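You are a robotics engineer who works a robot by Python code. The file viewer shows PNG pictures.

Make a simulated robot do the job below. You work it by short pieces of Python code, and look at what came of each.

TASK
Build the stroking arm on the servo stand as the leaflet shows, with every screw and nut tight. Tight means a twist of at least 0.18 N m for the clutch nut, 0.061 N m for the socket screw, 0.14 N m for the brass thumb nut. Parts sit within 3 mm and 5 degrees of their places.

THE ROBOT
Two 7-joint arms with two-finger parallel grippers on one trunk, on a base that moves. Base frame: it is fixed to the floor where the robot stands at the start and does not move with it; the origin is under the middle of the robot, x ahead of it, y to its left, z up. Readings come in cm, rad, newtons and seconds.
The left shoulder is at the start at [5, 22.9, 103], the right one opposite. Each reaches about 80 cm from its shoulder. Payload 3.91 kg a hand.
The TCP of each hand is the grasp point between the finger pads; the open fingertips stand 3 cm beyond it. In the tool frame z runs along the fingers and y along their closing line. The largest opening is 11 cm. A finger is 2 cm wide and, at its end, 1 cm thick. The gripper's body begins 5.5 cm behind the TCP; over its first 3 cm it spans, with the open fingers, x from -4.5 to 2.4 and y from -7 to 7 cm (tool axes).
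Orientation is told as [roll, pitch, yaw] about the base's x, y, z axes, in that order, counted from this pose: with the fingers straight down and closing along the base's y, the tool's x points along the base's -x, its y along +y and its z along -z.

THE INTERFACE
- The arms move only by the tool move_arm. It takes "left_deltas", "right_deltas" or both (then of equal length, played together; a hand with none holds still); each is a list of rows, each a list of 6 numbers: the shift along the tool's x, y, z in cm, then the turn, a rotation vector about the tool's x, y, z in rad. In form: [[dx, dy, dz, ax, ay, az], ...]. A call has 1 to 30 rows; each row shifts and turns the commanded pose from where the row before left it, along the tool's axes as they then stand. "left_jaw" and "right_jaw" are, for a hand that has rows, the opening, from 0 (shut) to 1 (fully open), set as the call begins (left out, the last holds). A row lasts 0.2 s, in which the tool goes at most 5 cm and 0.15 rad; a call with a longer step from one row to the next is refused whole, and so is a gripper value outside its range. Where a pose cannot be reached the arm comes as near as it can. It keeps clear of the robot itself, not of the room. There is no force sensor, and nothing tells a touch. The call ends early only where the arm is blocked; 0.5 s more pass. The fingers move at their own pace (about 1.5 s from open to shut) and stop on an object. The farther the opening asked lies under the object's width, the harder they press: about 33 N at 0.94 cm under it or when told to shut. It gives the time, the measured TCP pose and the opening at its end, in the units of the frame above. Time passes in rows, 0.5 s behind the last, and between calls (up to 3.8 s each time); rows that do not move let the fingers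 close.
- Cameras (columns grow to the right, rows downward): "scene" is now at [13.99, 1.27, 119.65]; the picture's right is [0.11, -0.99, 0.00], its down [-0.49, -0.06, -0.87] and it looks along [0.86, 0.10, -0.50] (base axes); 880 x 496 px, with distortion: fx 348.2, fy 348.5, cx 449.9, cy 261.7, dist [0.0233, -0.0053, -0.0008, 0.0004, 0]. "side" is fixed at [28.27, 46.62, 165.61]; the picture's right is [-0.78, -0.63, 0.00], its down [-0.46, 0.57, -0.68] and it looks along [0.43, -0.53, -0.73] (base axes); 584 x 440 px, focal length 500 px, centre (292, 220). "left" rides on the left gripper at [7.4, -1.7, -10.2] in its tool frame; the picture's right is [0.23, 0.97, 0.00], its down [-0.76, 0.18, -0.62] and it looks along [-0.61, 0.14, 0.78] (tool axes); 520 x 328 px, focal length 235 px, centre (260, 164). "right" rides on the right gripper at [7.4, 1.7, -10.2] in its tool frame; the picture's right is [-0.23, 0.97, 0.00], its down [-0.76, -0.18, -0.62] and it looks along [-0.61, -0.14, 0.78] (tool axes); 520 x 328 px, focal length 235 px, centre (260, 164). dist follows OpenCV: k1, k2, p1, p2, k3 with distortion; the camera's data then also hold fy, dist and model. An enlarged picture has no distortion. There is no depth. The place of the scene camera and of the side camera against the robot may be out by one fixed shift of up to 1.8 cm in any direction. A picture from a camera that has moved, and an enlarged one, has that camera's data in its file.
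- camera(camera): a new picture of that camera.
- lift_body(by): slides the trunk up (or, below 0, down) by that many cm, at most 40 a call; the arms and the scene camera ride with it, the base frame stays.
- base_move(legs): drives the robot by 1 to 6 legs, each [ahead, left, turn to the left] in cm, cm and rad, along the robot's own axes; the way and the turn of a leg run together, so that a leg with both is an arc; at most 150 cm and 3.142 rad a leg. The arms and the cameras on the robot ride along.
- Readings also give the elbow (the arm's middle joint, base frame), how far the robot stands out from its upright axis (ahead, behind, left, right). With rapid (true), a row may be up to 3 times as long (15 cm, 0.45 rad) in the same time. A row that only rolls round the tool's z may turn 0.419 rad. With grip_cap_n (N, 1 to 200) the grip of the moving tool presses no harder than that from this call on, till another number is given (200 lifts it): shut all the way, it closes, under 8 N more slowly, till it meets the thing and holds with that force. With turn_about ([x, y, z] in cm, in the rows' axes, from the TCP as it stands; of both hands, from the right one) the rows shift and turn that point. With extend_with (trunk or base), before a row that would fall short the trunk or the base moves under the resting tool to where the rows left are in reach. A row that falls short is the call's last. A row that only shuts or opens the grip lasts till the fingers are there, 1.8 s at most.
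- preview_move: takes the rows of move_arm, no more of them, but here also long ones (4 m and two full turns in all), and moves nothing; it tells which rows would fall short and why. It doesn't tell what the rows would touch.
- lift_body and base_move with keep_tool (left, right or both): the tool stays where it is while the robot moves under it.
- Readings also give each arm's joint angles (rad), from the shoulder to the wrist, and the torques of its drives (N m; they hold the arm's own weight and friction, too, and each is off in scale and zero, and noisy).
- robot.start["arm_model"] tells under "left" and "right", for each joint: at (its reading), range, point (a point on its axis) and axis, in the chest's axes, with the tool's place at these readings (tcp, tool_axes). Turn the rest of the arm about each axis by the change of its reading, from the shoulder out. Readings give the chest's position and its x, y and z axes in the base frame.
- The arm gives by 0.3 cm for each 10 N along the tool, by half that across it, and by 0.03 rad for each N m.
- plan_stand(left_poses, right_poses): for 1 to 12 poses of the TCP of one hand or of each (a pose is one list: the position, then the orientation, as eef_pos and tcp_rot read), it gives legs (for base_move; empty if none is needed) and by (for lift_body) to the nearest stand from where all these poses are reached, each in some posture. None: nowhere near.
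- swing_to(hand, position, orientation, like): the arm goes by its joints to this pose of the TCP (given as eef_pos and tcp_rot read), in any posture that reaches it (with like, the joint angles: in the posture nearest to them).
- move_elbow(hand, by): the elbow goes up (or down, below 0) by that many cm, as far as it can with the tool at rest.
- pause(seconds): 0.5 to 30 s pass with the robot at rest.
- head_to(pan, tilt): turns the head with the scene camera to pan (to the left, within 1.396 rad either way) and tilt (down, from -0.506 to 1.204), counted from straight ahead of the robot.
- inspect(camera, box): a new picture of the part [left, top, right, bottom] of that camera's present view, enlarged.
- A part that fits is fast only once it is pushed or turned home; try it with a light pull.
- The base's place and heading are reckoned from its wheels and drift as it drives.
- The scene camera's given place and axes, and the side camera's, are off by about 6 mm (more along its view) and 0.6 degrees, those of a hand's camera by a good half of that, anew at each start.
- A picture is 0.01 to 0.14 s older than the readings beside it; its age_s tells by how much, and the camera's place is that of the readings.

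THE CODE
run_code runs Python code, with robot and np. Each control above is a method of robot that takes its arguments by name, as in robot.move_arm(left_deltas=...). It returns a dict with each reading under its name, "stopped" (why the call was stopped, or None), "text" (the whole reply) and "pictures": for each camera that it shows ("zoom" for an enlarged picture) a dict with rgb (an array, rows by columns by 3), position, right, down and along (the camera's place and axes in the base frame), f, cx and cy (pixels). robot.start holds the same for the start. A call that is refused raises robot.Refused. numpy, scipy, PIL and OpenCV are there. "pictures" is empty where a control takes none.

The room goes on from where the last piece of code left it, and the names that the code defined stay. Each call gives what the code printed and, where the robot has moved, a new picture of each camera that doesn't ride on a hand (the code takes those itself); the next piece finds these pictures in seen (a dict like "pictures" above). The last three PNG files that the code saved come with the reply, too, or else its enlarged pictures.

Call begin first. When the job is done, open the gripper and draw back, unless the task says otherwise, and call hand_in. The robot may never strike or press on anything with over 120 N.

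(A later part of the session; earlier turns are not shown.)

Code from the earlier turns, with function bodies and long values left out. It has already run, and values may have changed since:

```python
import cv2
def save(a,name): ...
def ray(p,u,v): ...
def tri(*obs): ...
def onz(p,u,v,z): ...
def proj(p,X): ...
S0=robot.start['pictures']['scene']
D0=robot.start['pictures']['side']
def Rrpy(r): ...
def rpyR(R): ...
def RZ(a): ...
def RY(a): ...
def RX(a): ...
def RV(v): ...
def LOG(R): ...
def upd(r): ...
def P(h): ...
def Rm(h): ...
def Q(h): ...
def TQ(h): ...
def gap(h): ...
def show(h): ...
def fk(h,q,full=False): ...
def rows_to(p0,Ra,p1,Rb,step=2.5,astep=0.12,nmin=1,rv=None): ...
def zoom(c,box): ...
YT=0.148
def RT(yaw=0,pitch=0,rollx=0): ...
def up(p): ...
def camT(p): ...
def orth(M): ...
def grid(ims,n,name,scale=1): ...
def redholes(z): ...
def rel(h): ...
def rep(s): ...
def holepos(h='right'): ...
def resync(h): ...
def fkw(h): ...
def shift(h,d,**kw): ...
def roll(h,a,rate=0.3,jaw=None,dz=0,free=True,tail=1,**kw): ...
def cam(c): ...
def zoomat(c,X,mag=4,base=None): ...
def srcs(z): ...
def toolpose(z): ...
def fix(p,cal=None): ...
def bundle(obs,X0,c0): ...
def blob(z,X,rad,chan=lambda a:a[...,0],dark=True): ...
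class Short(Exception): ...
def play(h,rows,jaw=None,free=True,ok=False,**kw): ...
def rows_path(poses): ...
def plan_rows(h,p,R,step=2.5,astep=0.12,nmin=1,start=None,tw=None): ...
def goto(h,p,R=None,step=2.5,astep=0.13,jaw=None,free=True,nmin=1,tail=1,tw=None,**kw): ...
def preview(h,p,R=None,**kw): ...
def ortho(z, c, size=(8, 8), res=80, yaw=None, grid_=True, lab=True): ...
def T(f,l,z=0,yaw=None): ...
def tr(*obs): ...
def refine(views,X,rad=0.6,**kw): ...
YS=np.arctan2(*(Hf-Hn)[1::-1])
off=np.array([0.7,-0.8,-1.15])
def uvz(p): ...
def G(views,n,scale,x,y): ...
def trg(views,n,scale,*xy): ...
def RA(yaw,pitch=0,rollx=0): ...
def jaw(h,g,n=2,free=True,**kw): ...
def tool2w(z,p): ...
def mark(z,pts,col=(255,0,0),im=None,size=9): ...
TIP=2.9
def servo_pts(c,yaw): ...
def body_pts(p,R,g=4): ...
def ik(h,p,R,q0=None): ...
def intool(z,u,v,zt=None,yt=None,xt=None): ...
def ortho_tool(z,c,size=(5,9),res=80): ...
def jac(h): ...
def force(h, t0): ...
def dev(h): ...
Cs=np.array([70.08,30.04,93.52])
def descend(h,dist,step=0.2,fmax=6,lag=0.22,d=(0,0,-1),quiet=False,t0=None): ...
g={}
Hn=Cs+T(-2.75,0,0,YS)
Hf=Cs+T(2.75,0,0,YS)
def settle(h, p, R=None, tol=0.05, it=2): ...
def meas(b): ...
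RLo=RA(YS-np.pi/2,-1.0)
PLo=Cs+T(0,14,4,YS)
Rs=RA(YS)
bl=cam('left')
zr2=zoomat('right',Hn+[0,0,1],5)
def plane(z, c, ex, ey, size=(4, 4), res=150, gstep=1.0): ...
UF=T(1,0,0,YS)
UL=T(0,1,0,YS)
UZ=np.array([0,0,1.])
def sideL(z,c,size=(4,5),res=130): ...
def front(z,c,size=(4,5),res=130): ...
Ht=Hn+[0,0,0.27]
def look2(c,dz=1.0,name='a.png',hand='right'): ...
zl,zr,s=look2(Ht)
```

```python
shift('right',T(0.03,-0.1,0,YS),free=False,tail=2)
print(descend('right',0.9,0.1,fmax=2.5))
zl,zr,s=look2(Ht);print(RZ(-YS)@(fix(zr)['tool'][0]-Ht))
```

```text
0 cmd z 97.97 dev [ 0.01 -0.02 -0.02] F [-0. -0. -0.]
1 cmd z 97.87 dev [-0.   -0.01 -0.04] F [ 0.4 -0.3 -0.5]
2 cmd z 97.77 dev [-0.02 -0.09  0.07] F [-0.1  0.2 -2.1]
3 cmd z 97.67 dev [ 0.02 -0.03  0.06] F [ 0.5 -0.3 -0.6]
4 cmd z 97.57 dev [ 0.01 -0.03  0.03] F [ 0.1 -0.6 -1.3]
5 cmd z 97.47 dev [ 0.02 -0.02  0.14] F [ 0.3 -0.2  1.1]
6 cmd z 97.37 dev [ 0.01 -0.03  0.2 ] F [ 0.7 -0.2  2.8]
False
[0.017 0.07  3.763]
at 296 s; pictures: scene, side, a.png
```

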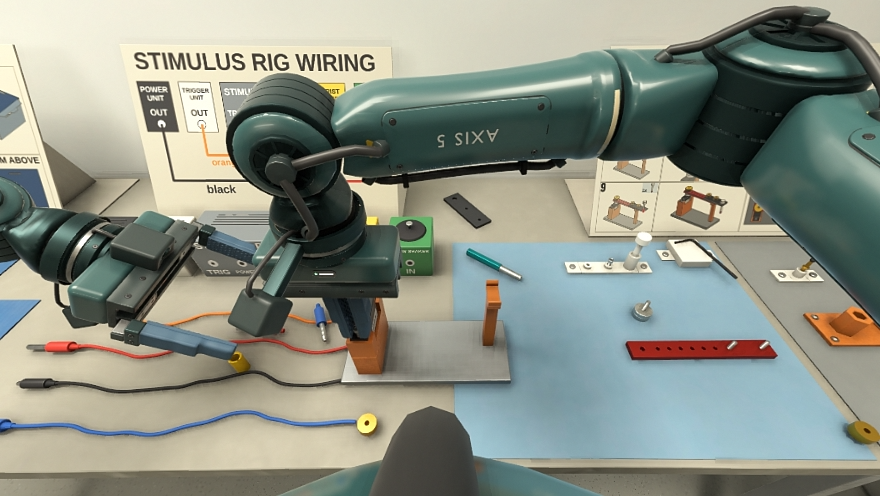

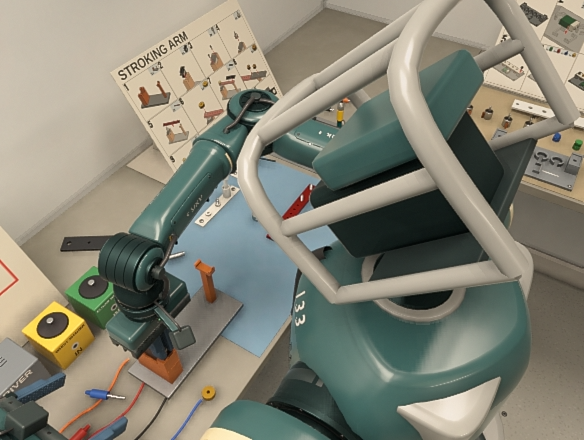

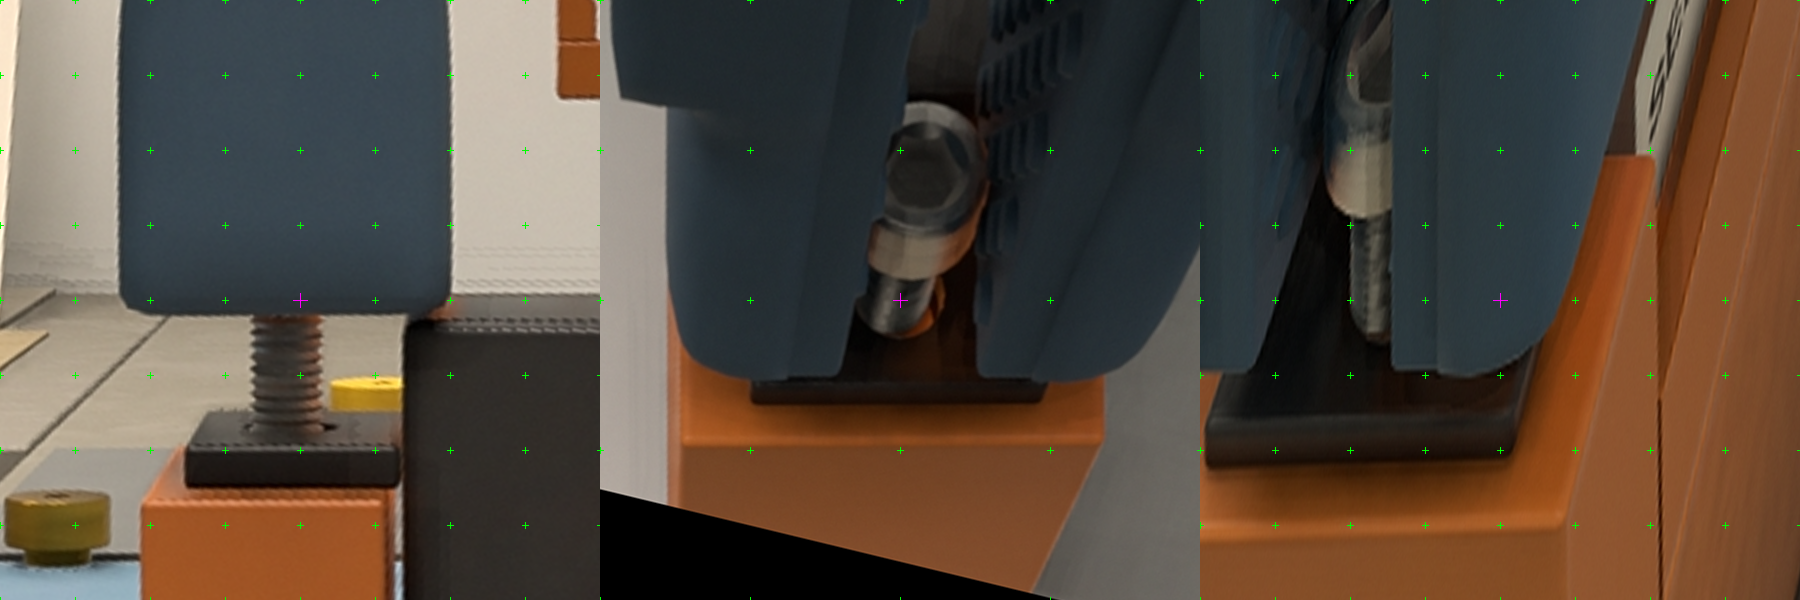

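```python
shift('right',T(0.0,-0.04,0,YS),free=False)
t0=TQ('right').copy();ims=[]
for i in range(8):
    roll('right',0.52,rate=0.18,dz=0.007,free=False)
    print(i,'q7 %.2f'%Q('right')[6],'tq7 %.2f'%TQ('right')[6],'dev',np.round(dev('right'),2),'F',np.round(force('right',t0),1),gap('right'))
    ims.append(sideL(zoomat('left',Ht+[0,0,1],6),Ht+[0,0,0.8],(3,2.6),150))
grid(ims,4,'a.png')
```

```text
0 q7 -0.90 tq7 0.05 dev [0.09 0.12 0.36] F [ 2.8 -0.8  2.1] 0.74
1 q7 -0.39 tq7 0.14 dev [0.08 0.11 0.35] F [2.  0.8 1.9] 0.74
2 q7 0.13 tq7 0.06 dev [0.08 0.08 0.35] F [ 1.1 -1.6  0.4] 0.74
3 q7 0.65 tq7 0.09 dev [-0.08  0.13  0.35] F [ 1.5 -1.4  1.2] 0.74
4 q7 1.17 tq7 0.06 dev [-0.04  0.1   0.34] F [ 1.  -0.6  0.6] 0.74
5 q7 1.69 tq7 0.12 dev [0.02 0.07 0.39] F [ 0.3 -1.9  1.1] 0.74
6 q7 2.21 tq7 0.08 dev [0.04 0.11 0.37] F [0.1 0.7 1. ] 0.74
7 q7 2.71 tq7 0.14 dev [0.04 0.13 0.35] F [0.6 1.7 0.6] 0.74
at 304 s; pictures: scene, side, a.png
```

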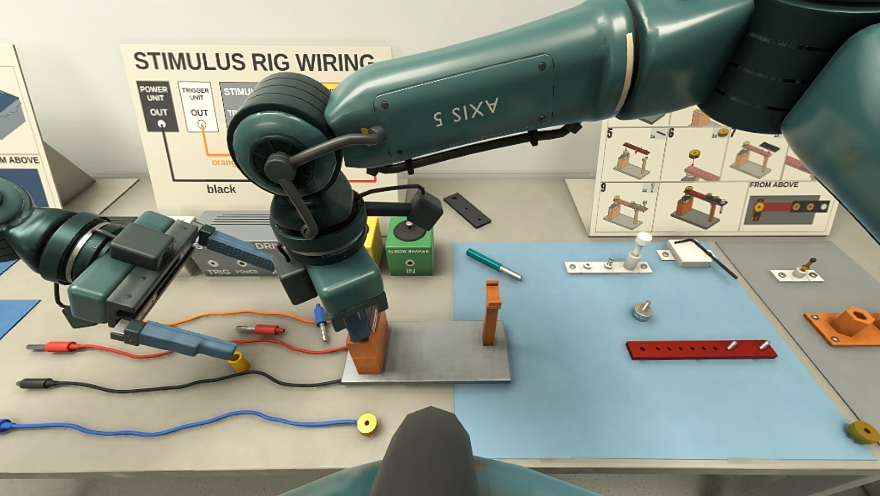

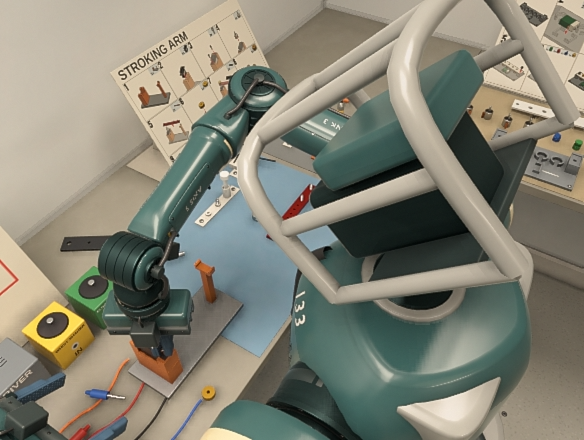

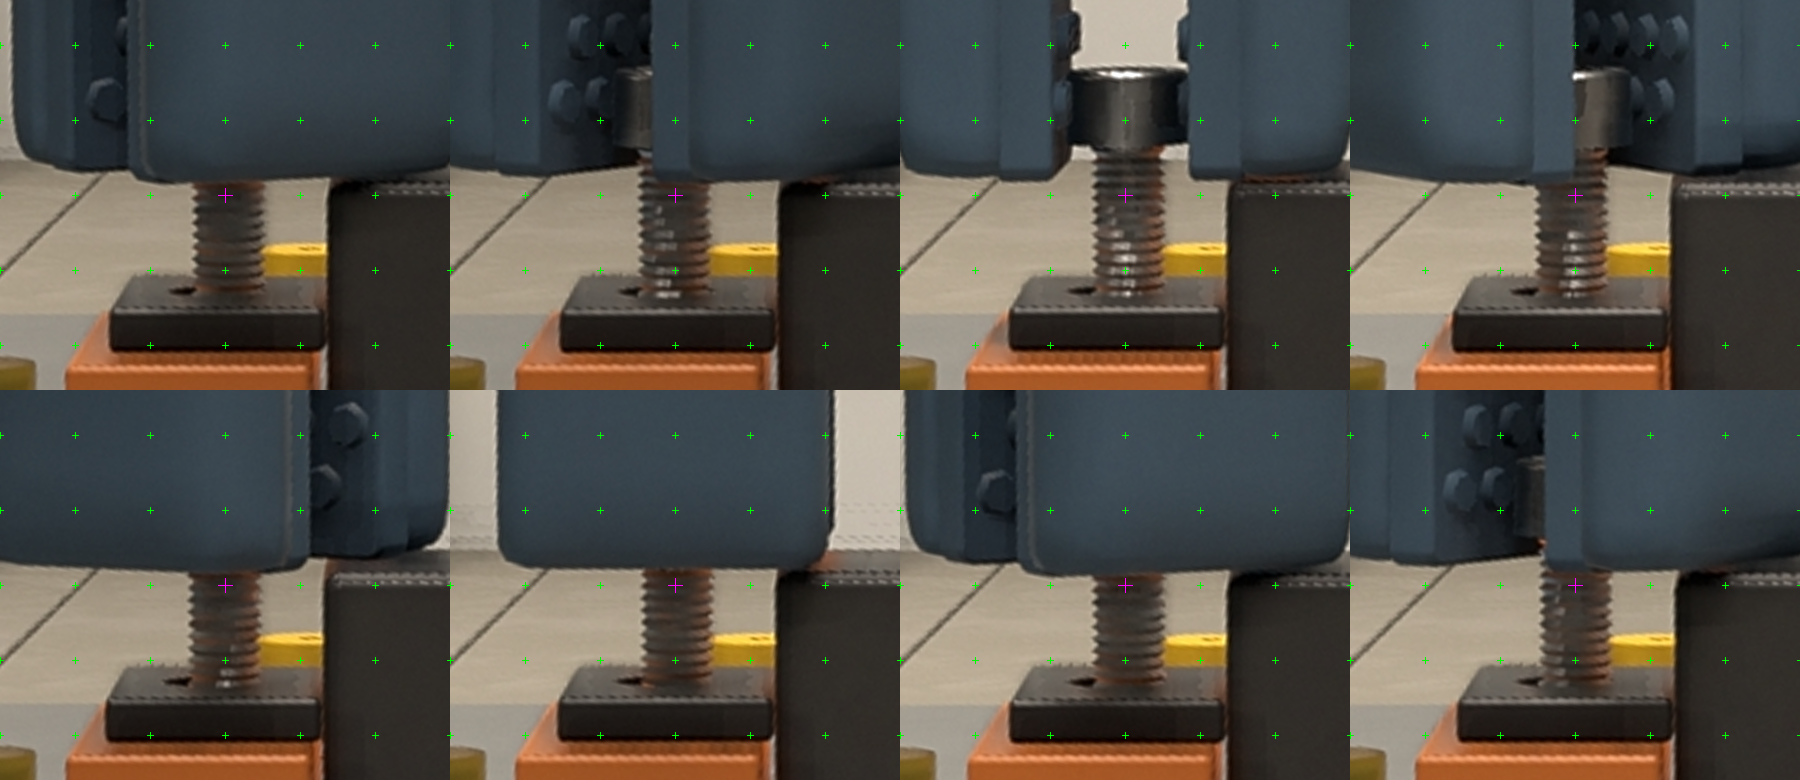

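```python
def sv(c=None,dz=0.8,size=(3,2.6)):
    c=Ht if c is None else c
    return sideL(zoomat('left',c+[0,0,dz],6),c+[0,0,dz],size,150)
shift('right',[0,0,0.3],free=False)
roll('right',-0.8,rate=0.15,free=False);ims=[sv()]
shift('right',T(-0.06,-0.03,0,YS),free=False);ims.append(sv());print(dev('right'))
roll('right',-1.8,rate=0.2,free=False);ims.append(sv());print(dev('right'),Q('right')[6])
grid(ims,4,'a.png')
zl,zr,s=look2(Ht,name='b.png')
```

```text
[0.114 0.123 0.147]
[-0.166  0.067  0.127] 0.138
at 308 s; pictures: scene, side, a.png, b.png
```

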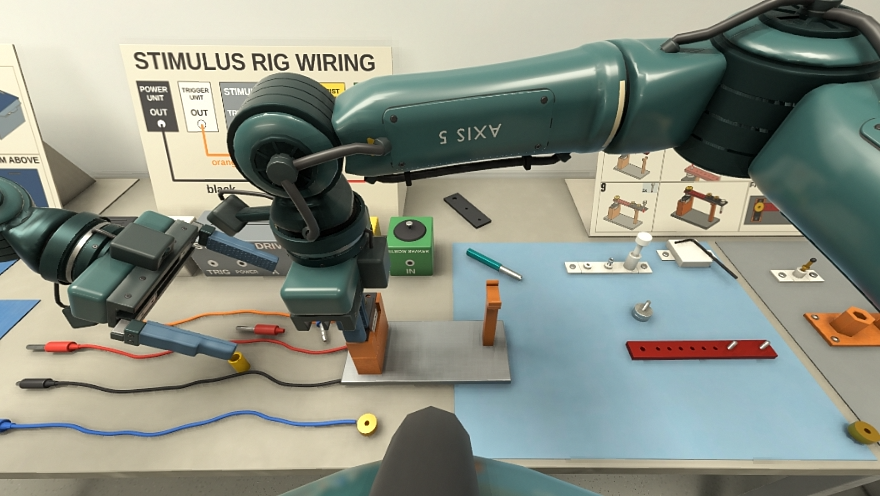

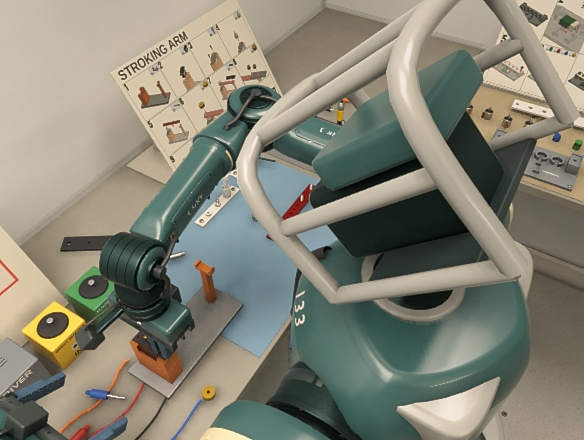

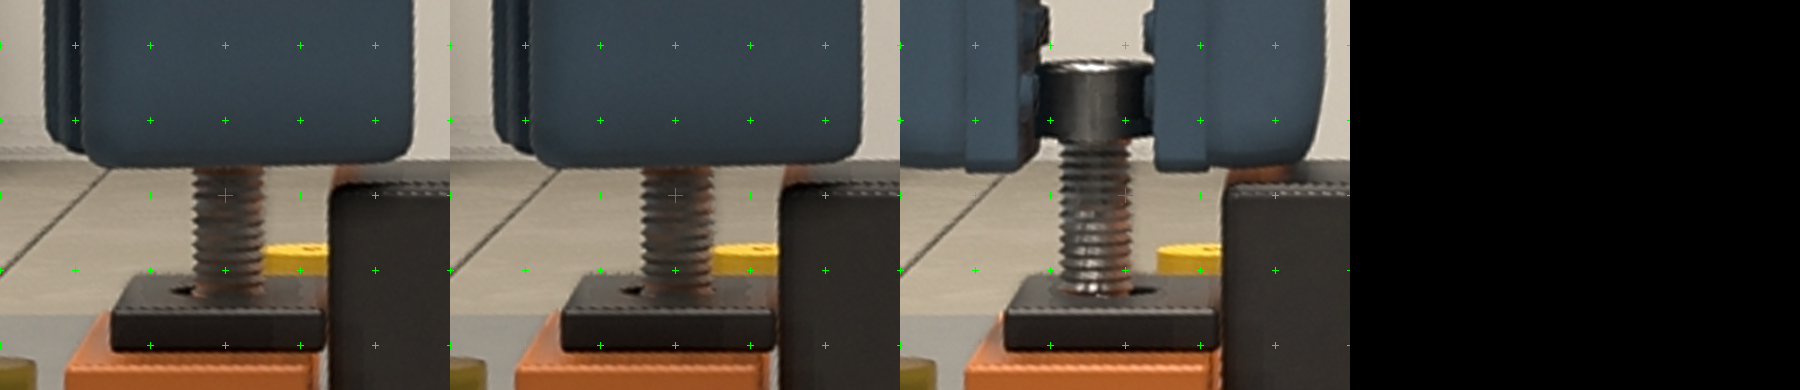

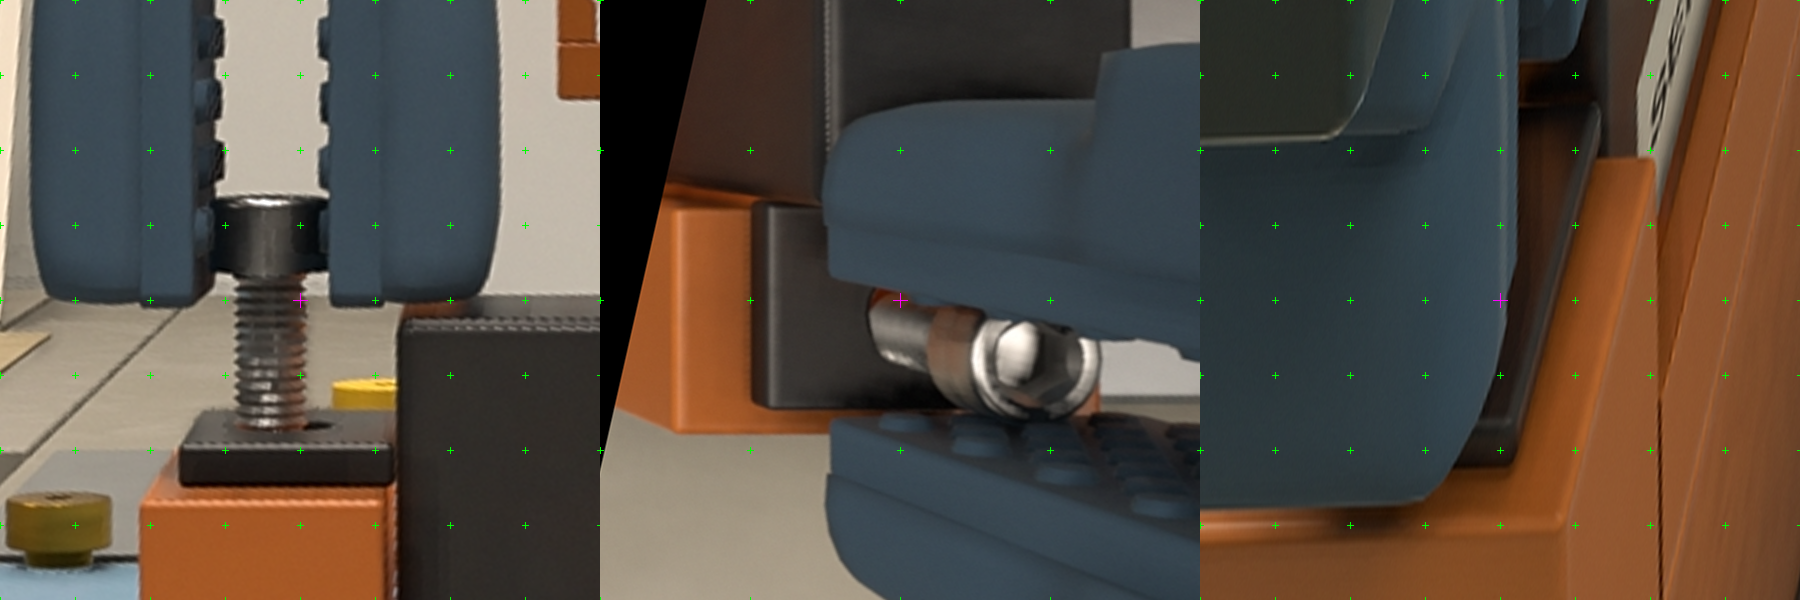

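```python
shift('right',T(0.15,0,0,YS),free=False,tail=2);ims=[sv()];print(dev('right'))
print(jaw('right',1.35,free=False));ims.append(sv())
grid(ims,4,'a.png')
zl,zr,s=look2(Ht,name='b.png')
```

```text
[-0.039  0.086  0.175]
1.33
at 310 s; pictures: scene, side, a.png, b.png
```

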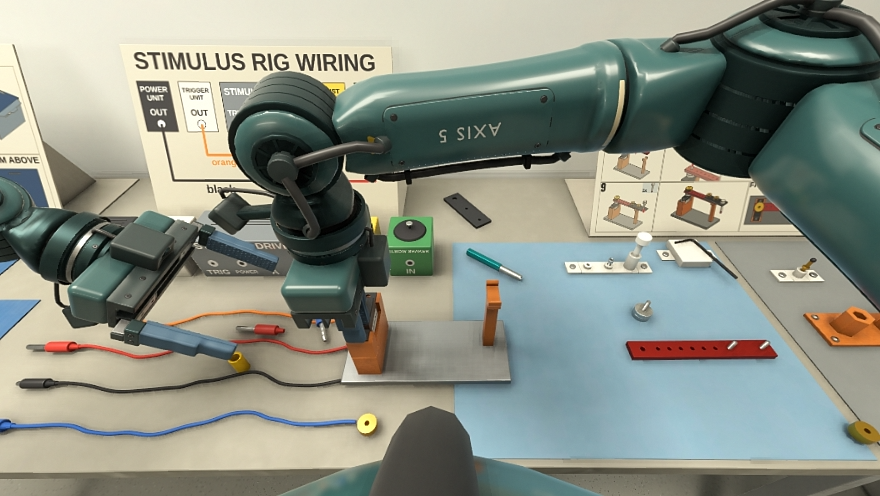

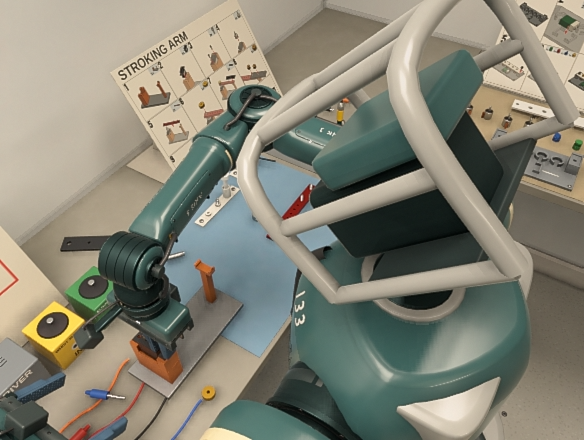

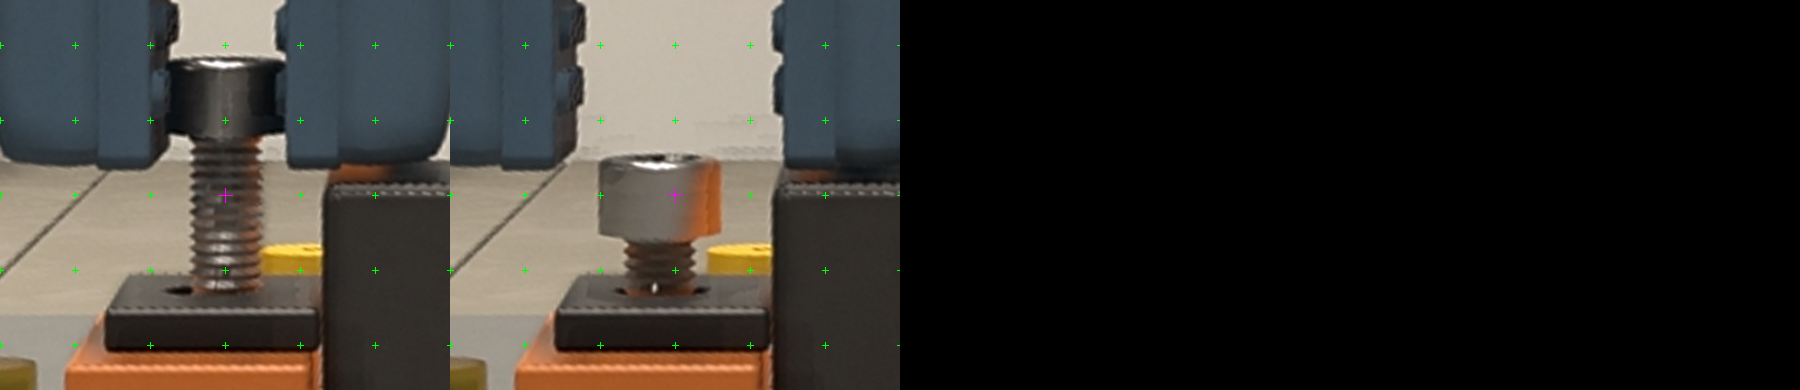

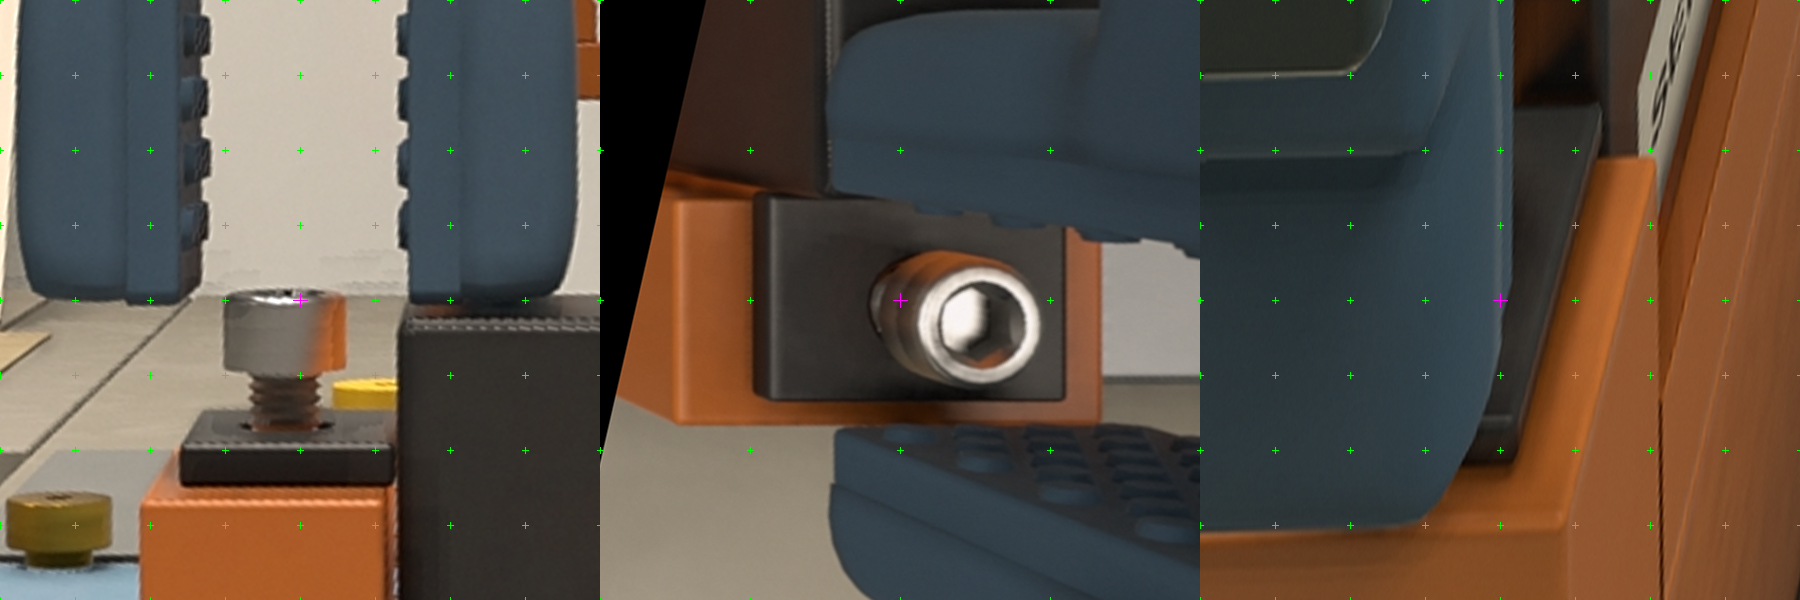

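```python
shift('right',[0,0,2],step=0.7);shift('right',[0,0,6])
Rg=RT(-np.pi/2)
goto('right',T(84,-8,104),Rg,jaw=2.4/11)
s2=g['s2'][0]+T(-0.03,-0.03);s2[2]=87.22
goto('right',s2+[0,0,TIP+7],Rg)
goto('right',s2+[0,0,TIP+0.6],Rg,step=1,tail=2)
zb=zoomat('right',s2,6);s=zoomat('scene',s2+[0,0,3],6)
grid([ortho(zb,s2,(3,3),165),s],2,'a.png');show('right');print(uvz(fix(zb)['tool'][0]-s2),dev('right'))
```

```text
right p [90.4  -3.5  90.71] rpy [ 0.003 -0.002 -1.421] gap 2.41 q [ 1.494  0.82  -1.625  1.506 -1.62   1.457 -0.883] tq [19.69  1.16  4.27  1.01 -0.01 -0.07  0.08]
[0.154 0.079 3.499] [ 0.125  0.128 -0.042]
at 318 s; pictures: scene, side, a.png
```

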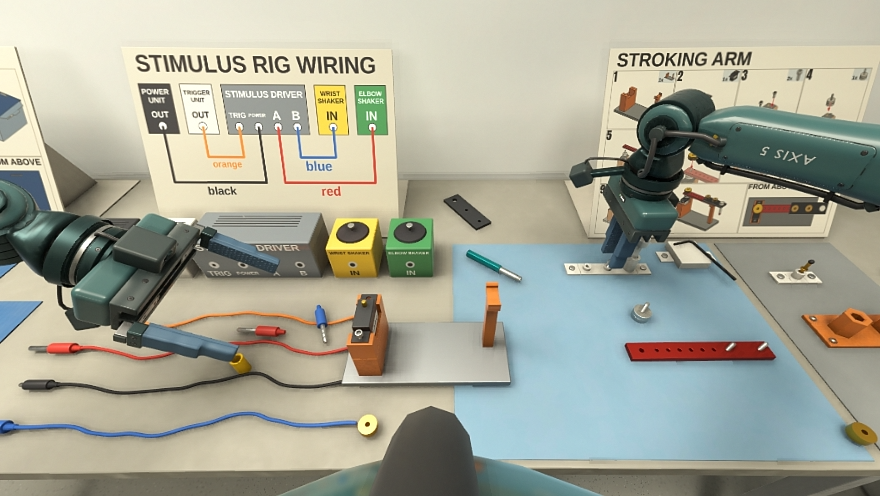

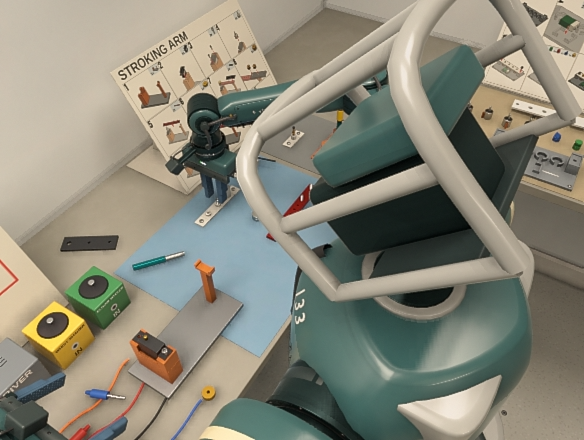

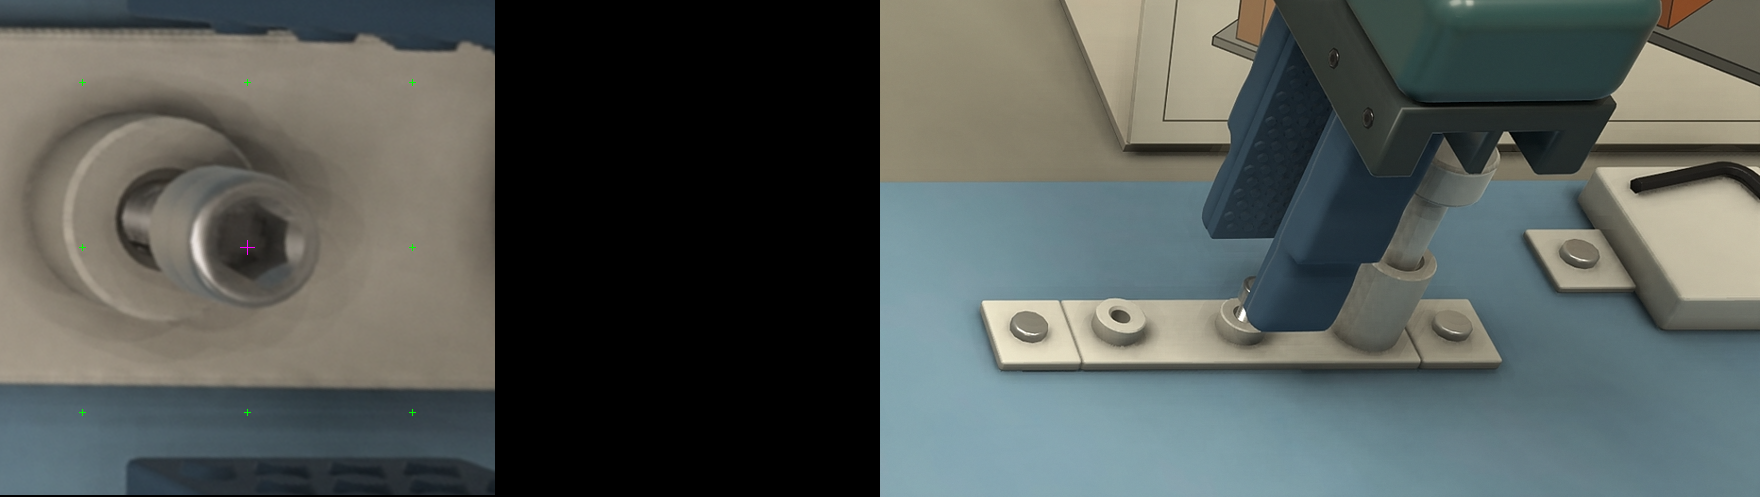

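```python
shift('right',T(-0.1,-0.1,-0.9),step=0.3,tail=2)
print(jaw('right',0,free=False));zb=zoomat('right',s2,6)
shift('right',[0,0,1.5],step=0.3);shift('right',[0,0,9]);print(gap('right'))
goto('right',T(82,-5,106),Rs);goto('right',Hf+T(0,0,10),Rs)
Ht=Hf+[0,0,0.27]
goto('right',Ht+[0,0,5.8],Rs,tail=2)
zl,zr,s=look2(Ht,1.3);print(RZ(-YS)@(fix(zr)['tool'][0]-Ht))
```

```text
0.71
0.71
[-0.09  -0.017  5.841]
at 330 s; pictures: scene, side, a.png
```

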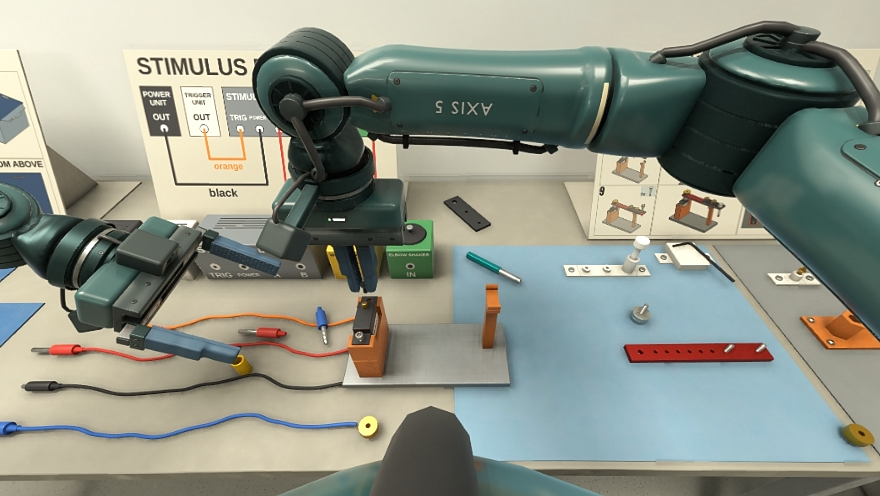

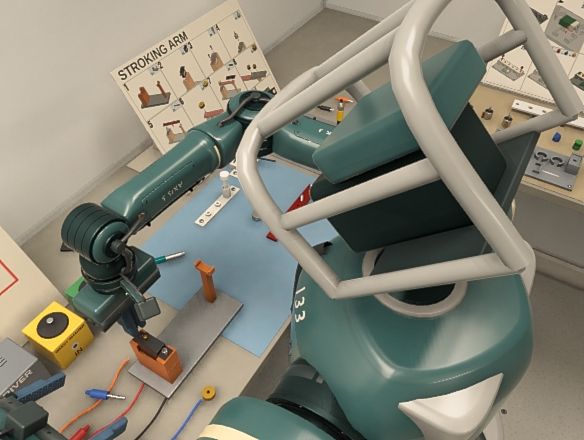

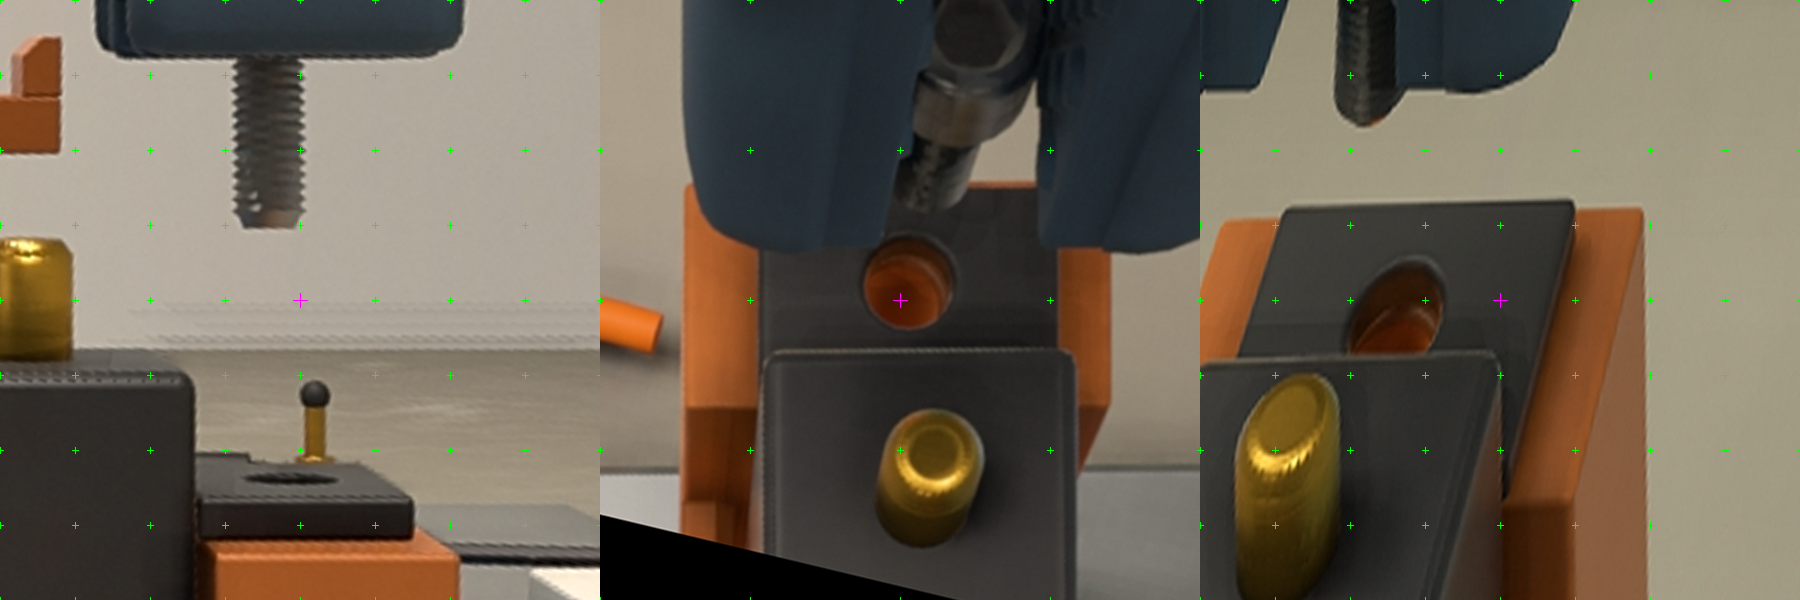

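```python
shift('right',T(0.14,-0.09,-1.4,YS),step=0.4,tail=2,free=False)
zl,zr,s=look2(Ht);print(RZ(-YS)@(fix(zr)['tool'][0]-Ht))
```

```text
[ 0.189 -0.013  4.41 ]
at 331 s; pictures: scene, side, a.png
```

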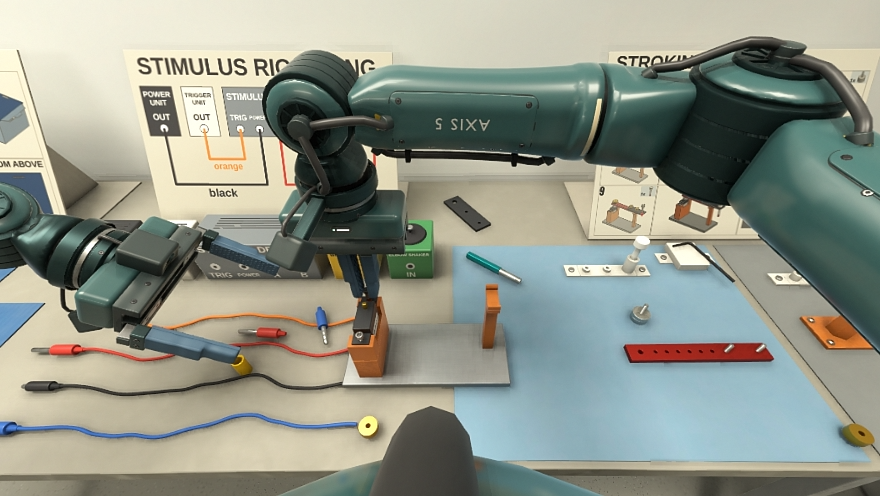

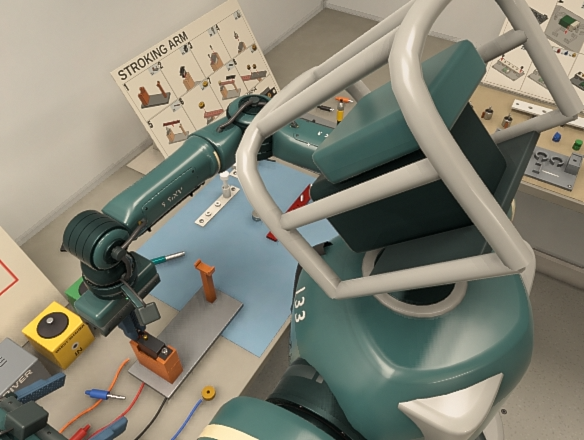

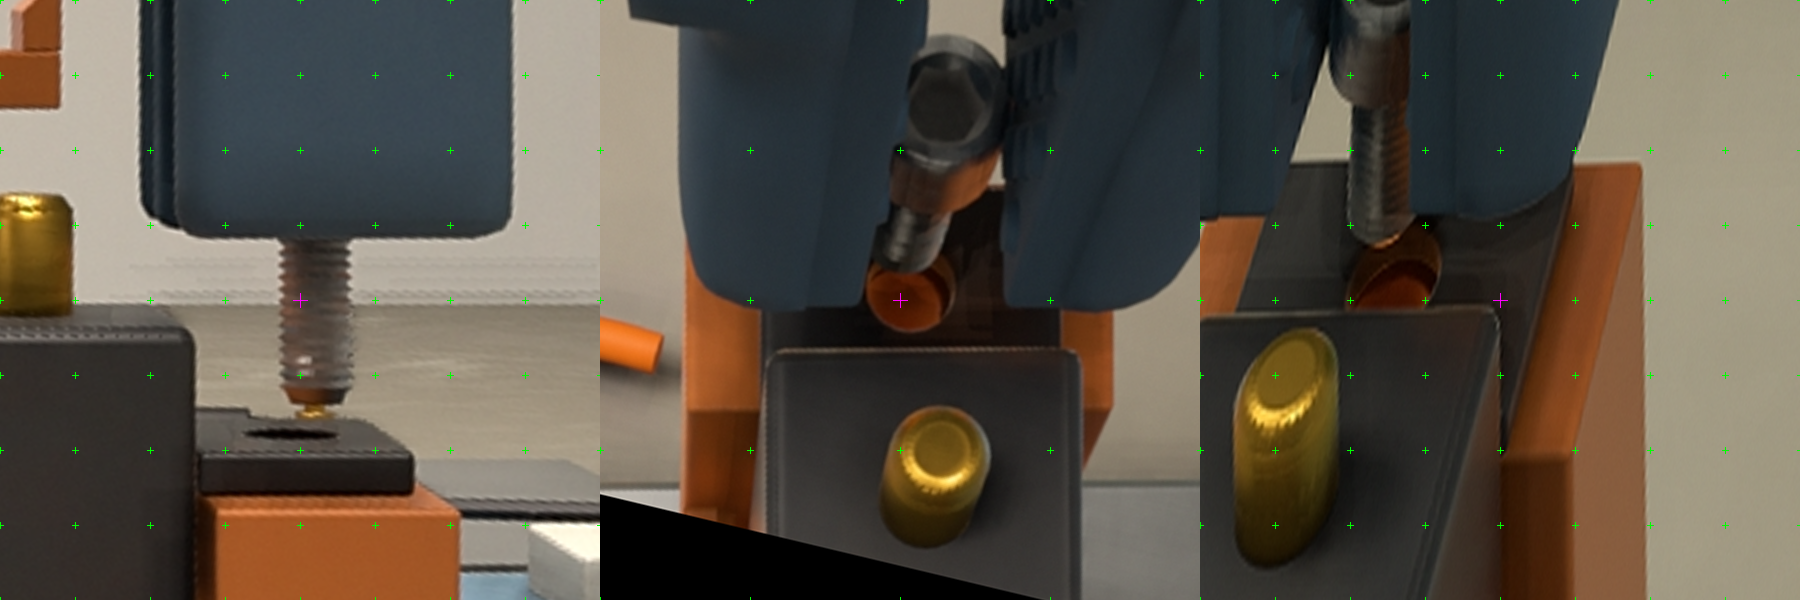

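```python
shift('right',T(-0.16,-0.06,-0.05,YS),tail=2,free=False)
zl,zr,s=look2(Ht);print(RZ(-YS)@(fix(zr)['tool'][0]-Ht))
```

```text
[ 0.006 -0.06   4.413]
at 332 s; pictures: scene, side, a.png
```

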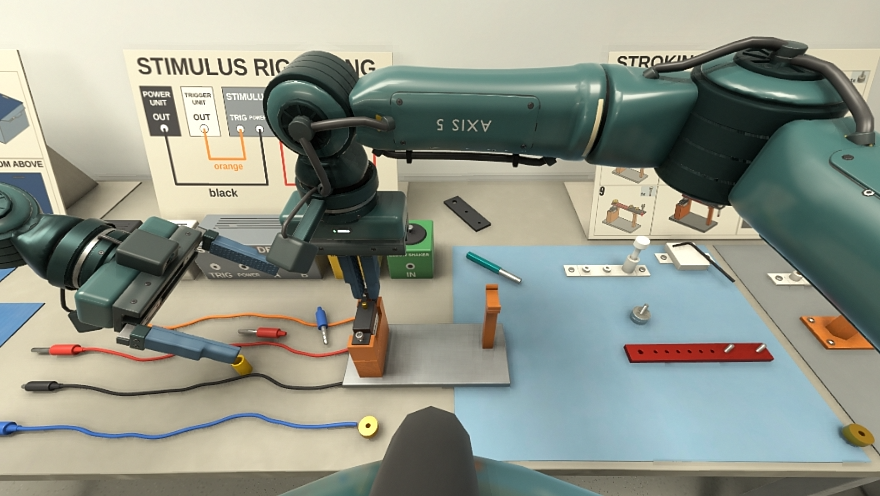

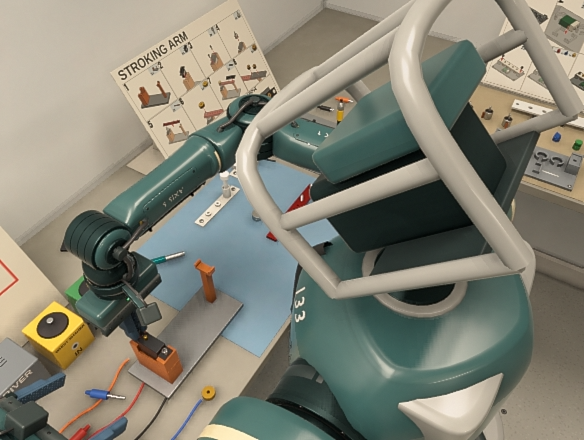

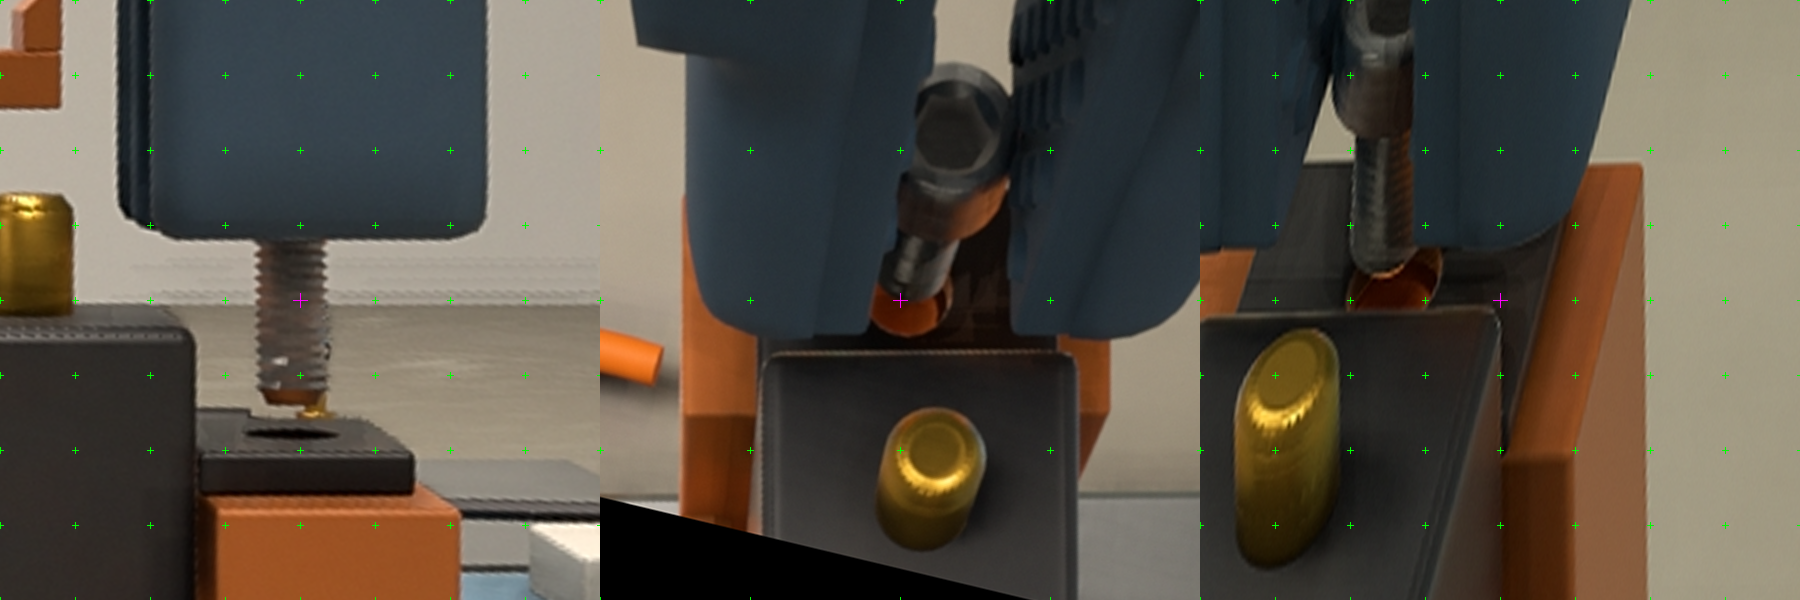

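```python
print(descend('right',0.6,0.1,fmax=3))
ims=[sv()]
print(jaw('right',1.35,free=False));ims.append(sv())
shift('right',[0,0,1.5],step=0.5);ims.append(sv())
grid(ims,4,'a.png')
```

```text
0 cmd z 98.04 dev [ 0.09 -0.09 -0.05] F [-0. -0. -0.]
1 cmd z 97.94 dev [ 0.1  -0.11 -0.05] F [ 0.5 -0.2 -0.7]
2 cmd z 97.84 dev [ 0.08 -0.08 -0.09] F [ 0.1 -0.2  0.7]
3 cmd z 97.74 dev [ 0.08  0.03 -0.08] F [ 0.2 -0.5 -0.1]
4 cmd z 97.64 dev [ 0.1  -0.06 -0.06] F [0.3 1.4 0.8]
5 cmd z 97.54 dev [ 0.11 -0.05  0.04] F [0.6 0.6 1.2]
True
1.31
at 337 s; pictures: scene, side, a.png
```

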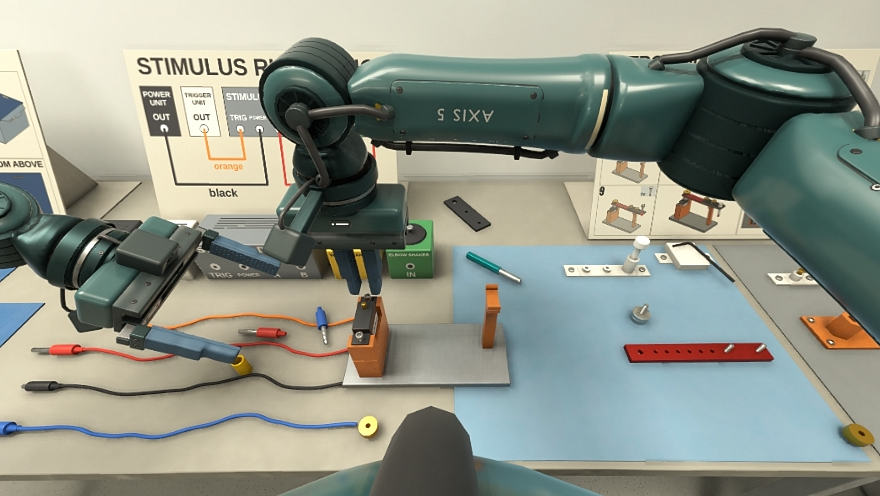

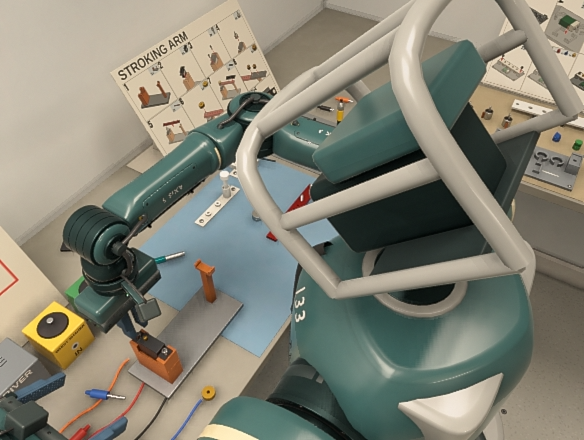

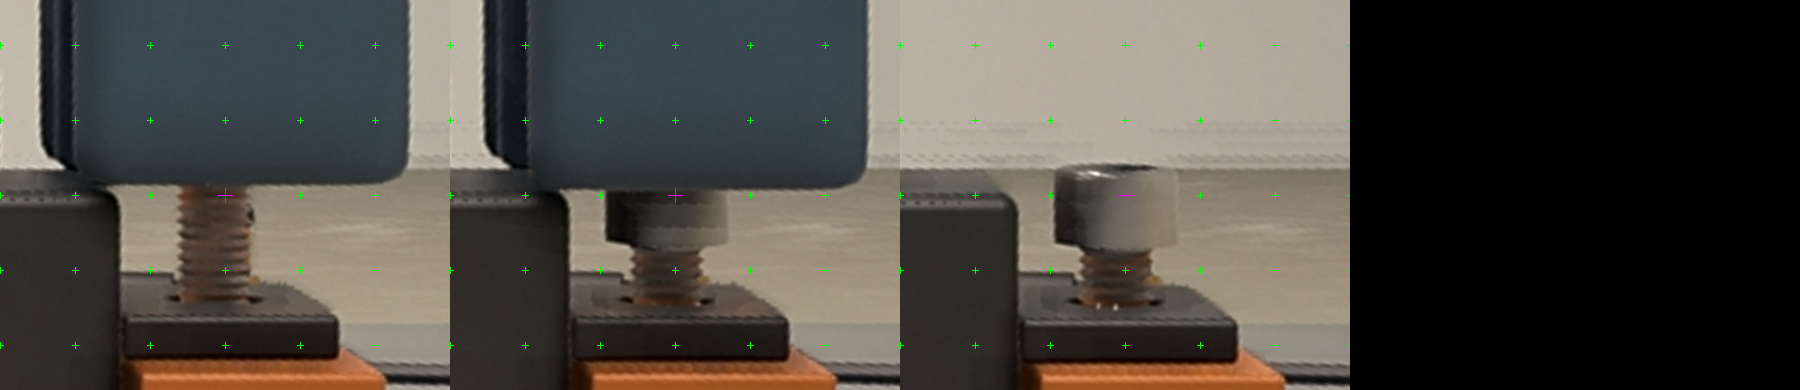

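```python
x,e=tri((S0,698,187),(D0,342,100));print('stylus top',uvz(x+off),e)
shift('right',[0,0,6])
YK=YT+0.249   # direction from the tip to the corner
Kt=g['keytip'][0].copy();Kt[2]=86.72
Rk=RA(YK-np.pi)
goto('right',T(82,-10,106),RT(-1.5));goto('right',T(84,-30,104),Rk,jaw=2.4/11)
Kg=Kt+T(2.1,0,0,YK)
goto('right',Kg+[0,0,TIP+5],Rk,tail=2);za=zoomat('right',Kt+T(4.5,0,0,YK),1.9)
goto('right',Kg+[0,0,TIP+1.2],Rk,step=1,tail=2);zb=zoomat('right',Kt+T(4,0,0,YK),1.7)
s=zoomat('scene',Kg+[0,0,3],5)
grid([ortho(z,Kt+T(5,0,0,YK),(8,12),70,YK) for z in(za,zb)],2,'a.png');grid([s],1,'b.png');show('right');print(RZ(-YK)@(fix(zb)['tool'][0]-Kg))
```

```text
stylus top [ 75.592 -49.319  98.576] [0.276, 0.276]
right p [ 91.25 -20.94  90.89] rpy [-0.005 -0.004 -2.746] gap 2.4 q [ 1.494  1.1   -1.635  1.344 -1.573  1.436  0.   ] tq [17.72  0.83  4.53  0.61  0.18  0.09  0.06]
[0.113 0.11  4.166]
at 347 s; pictures: scene, side, a.png, b.png
```

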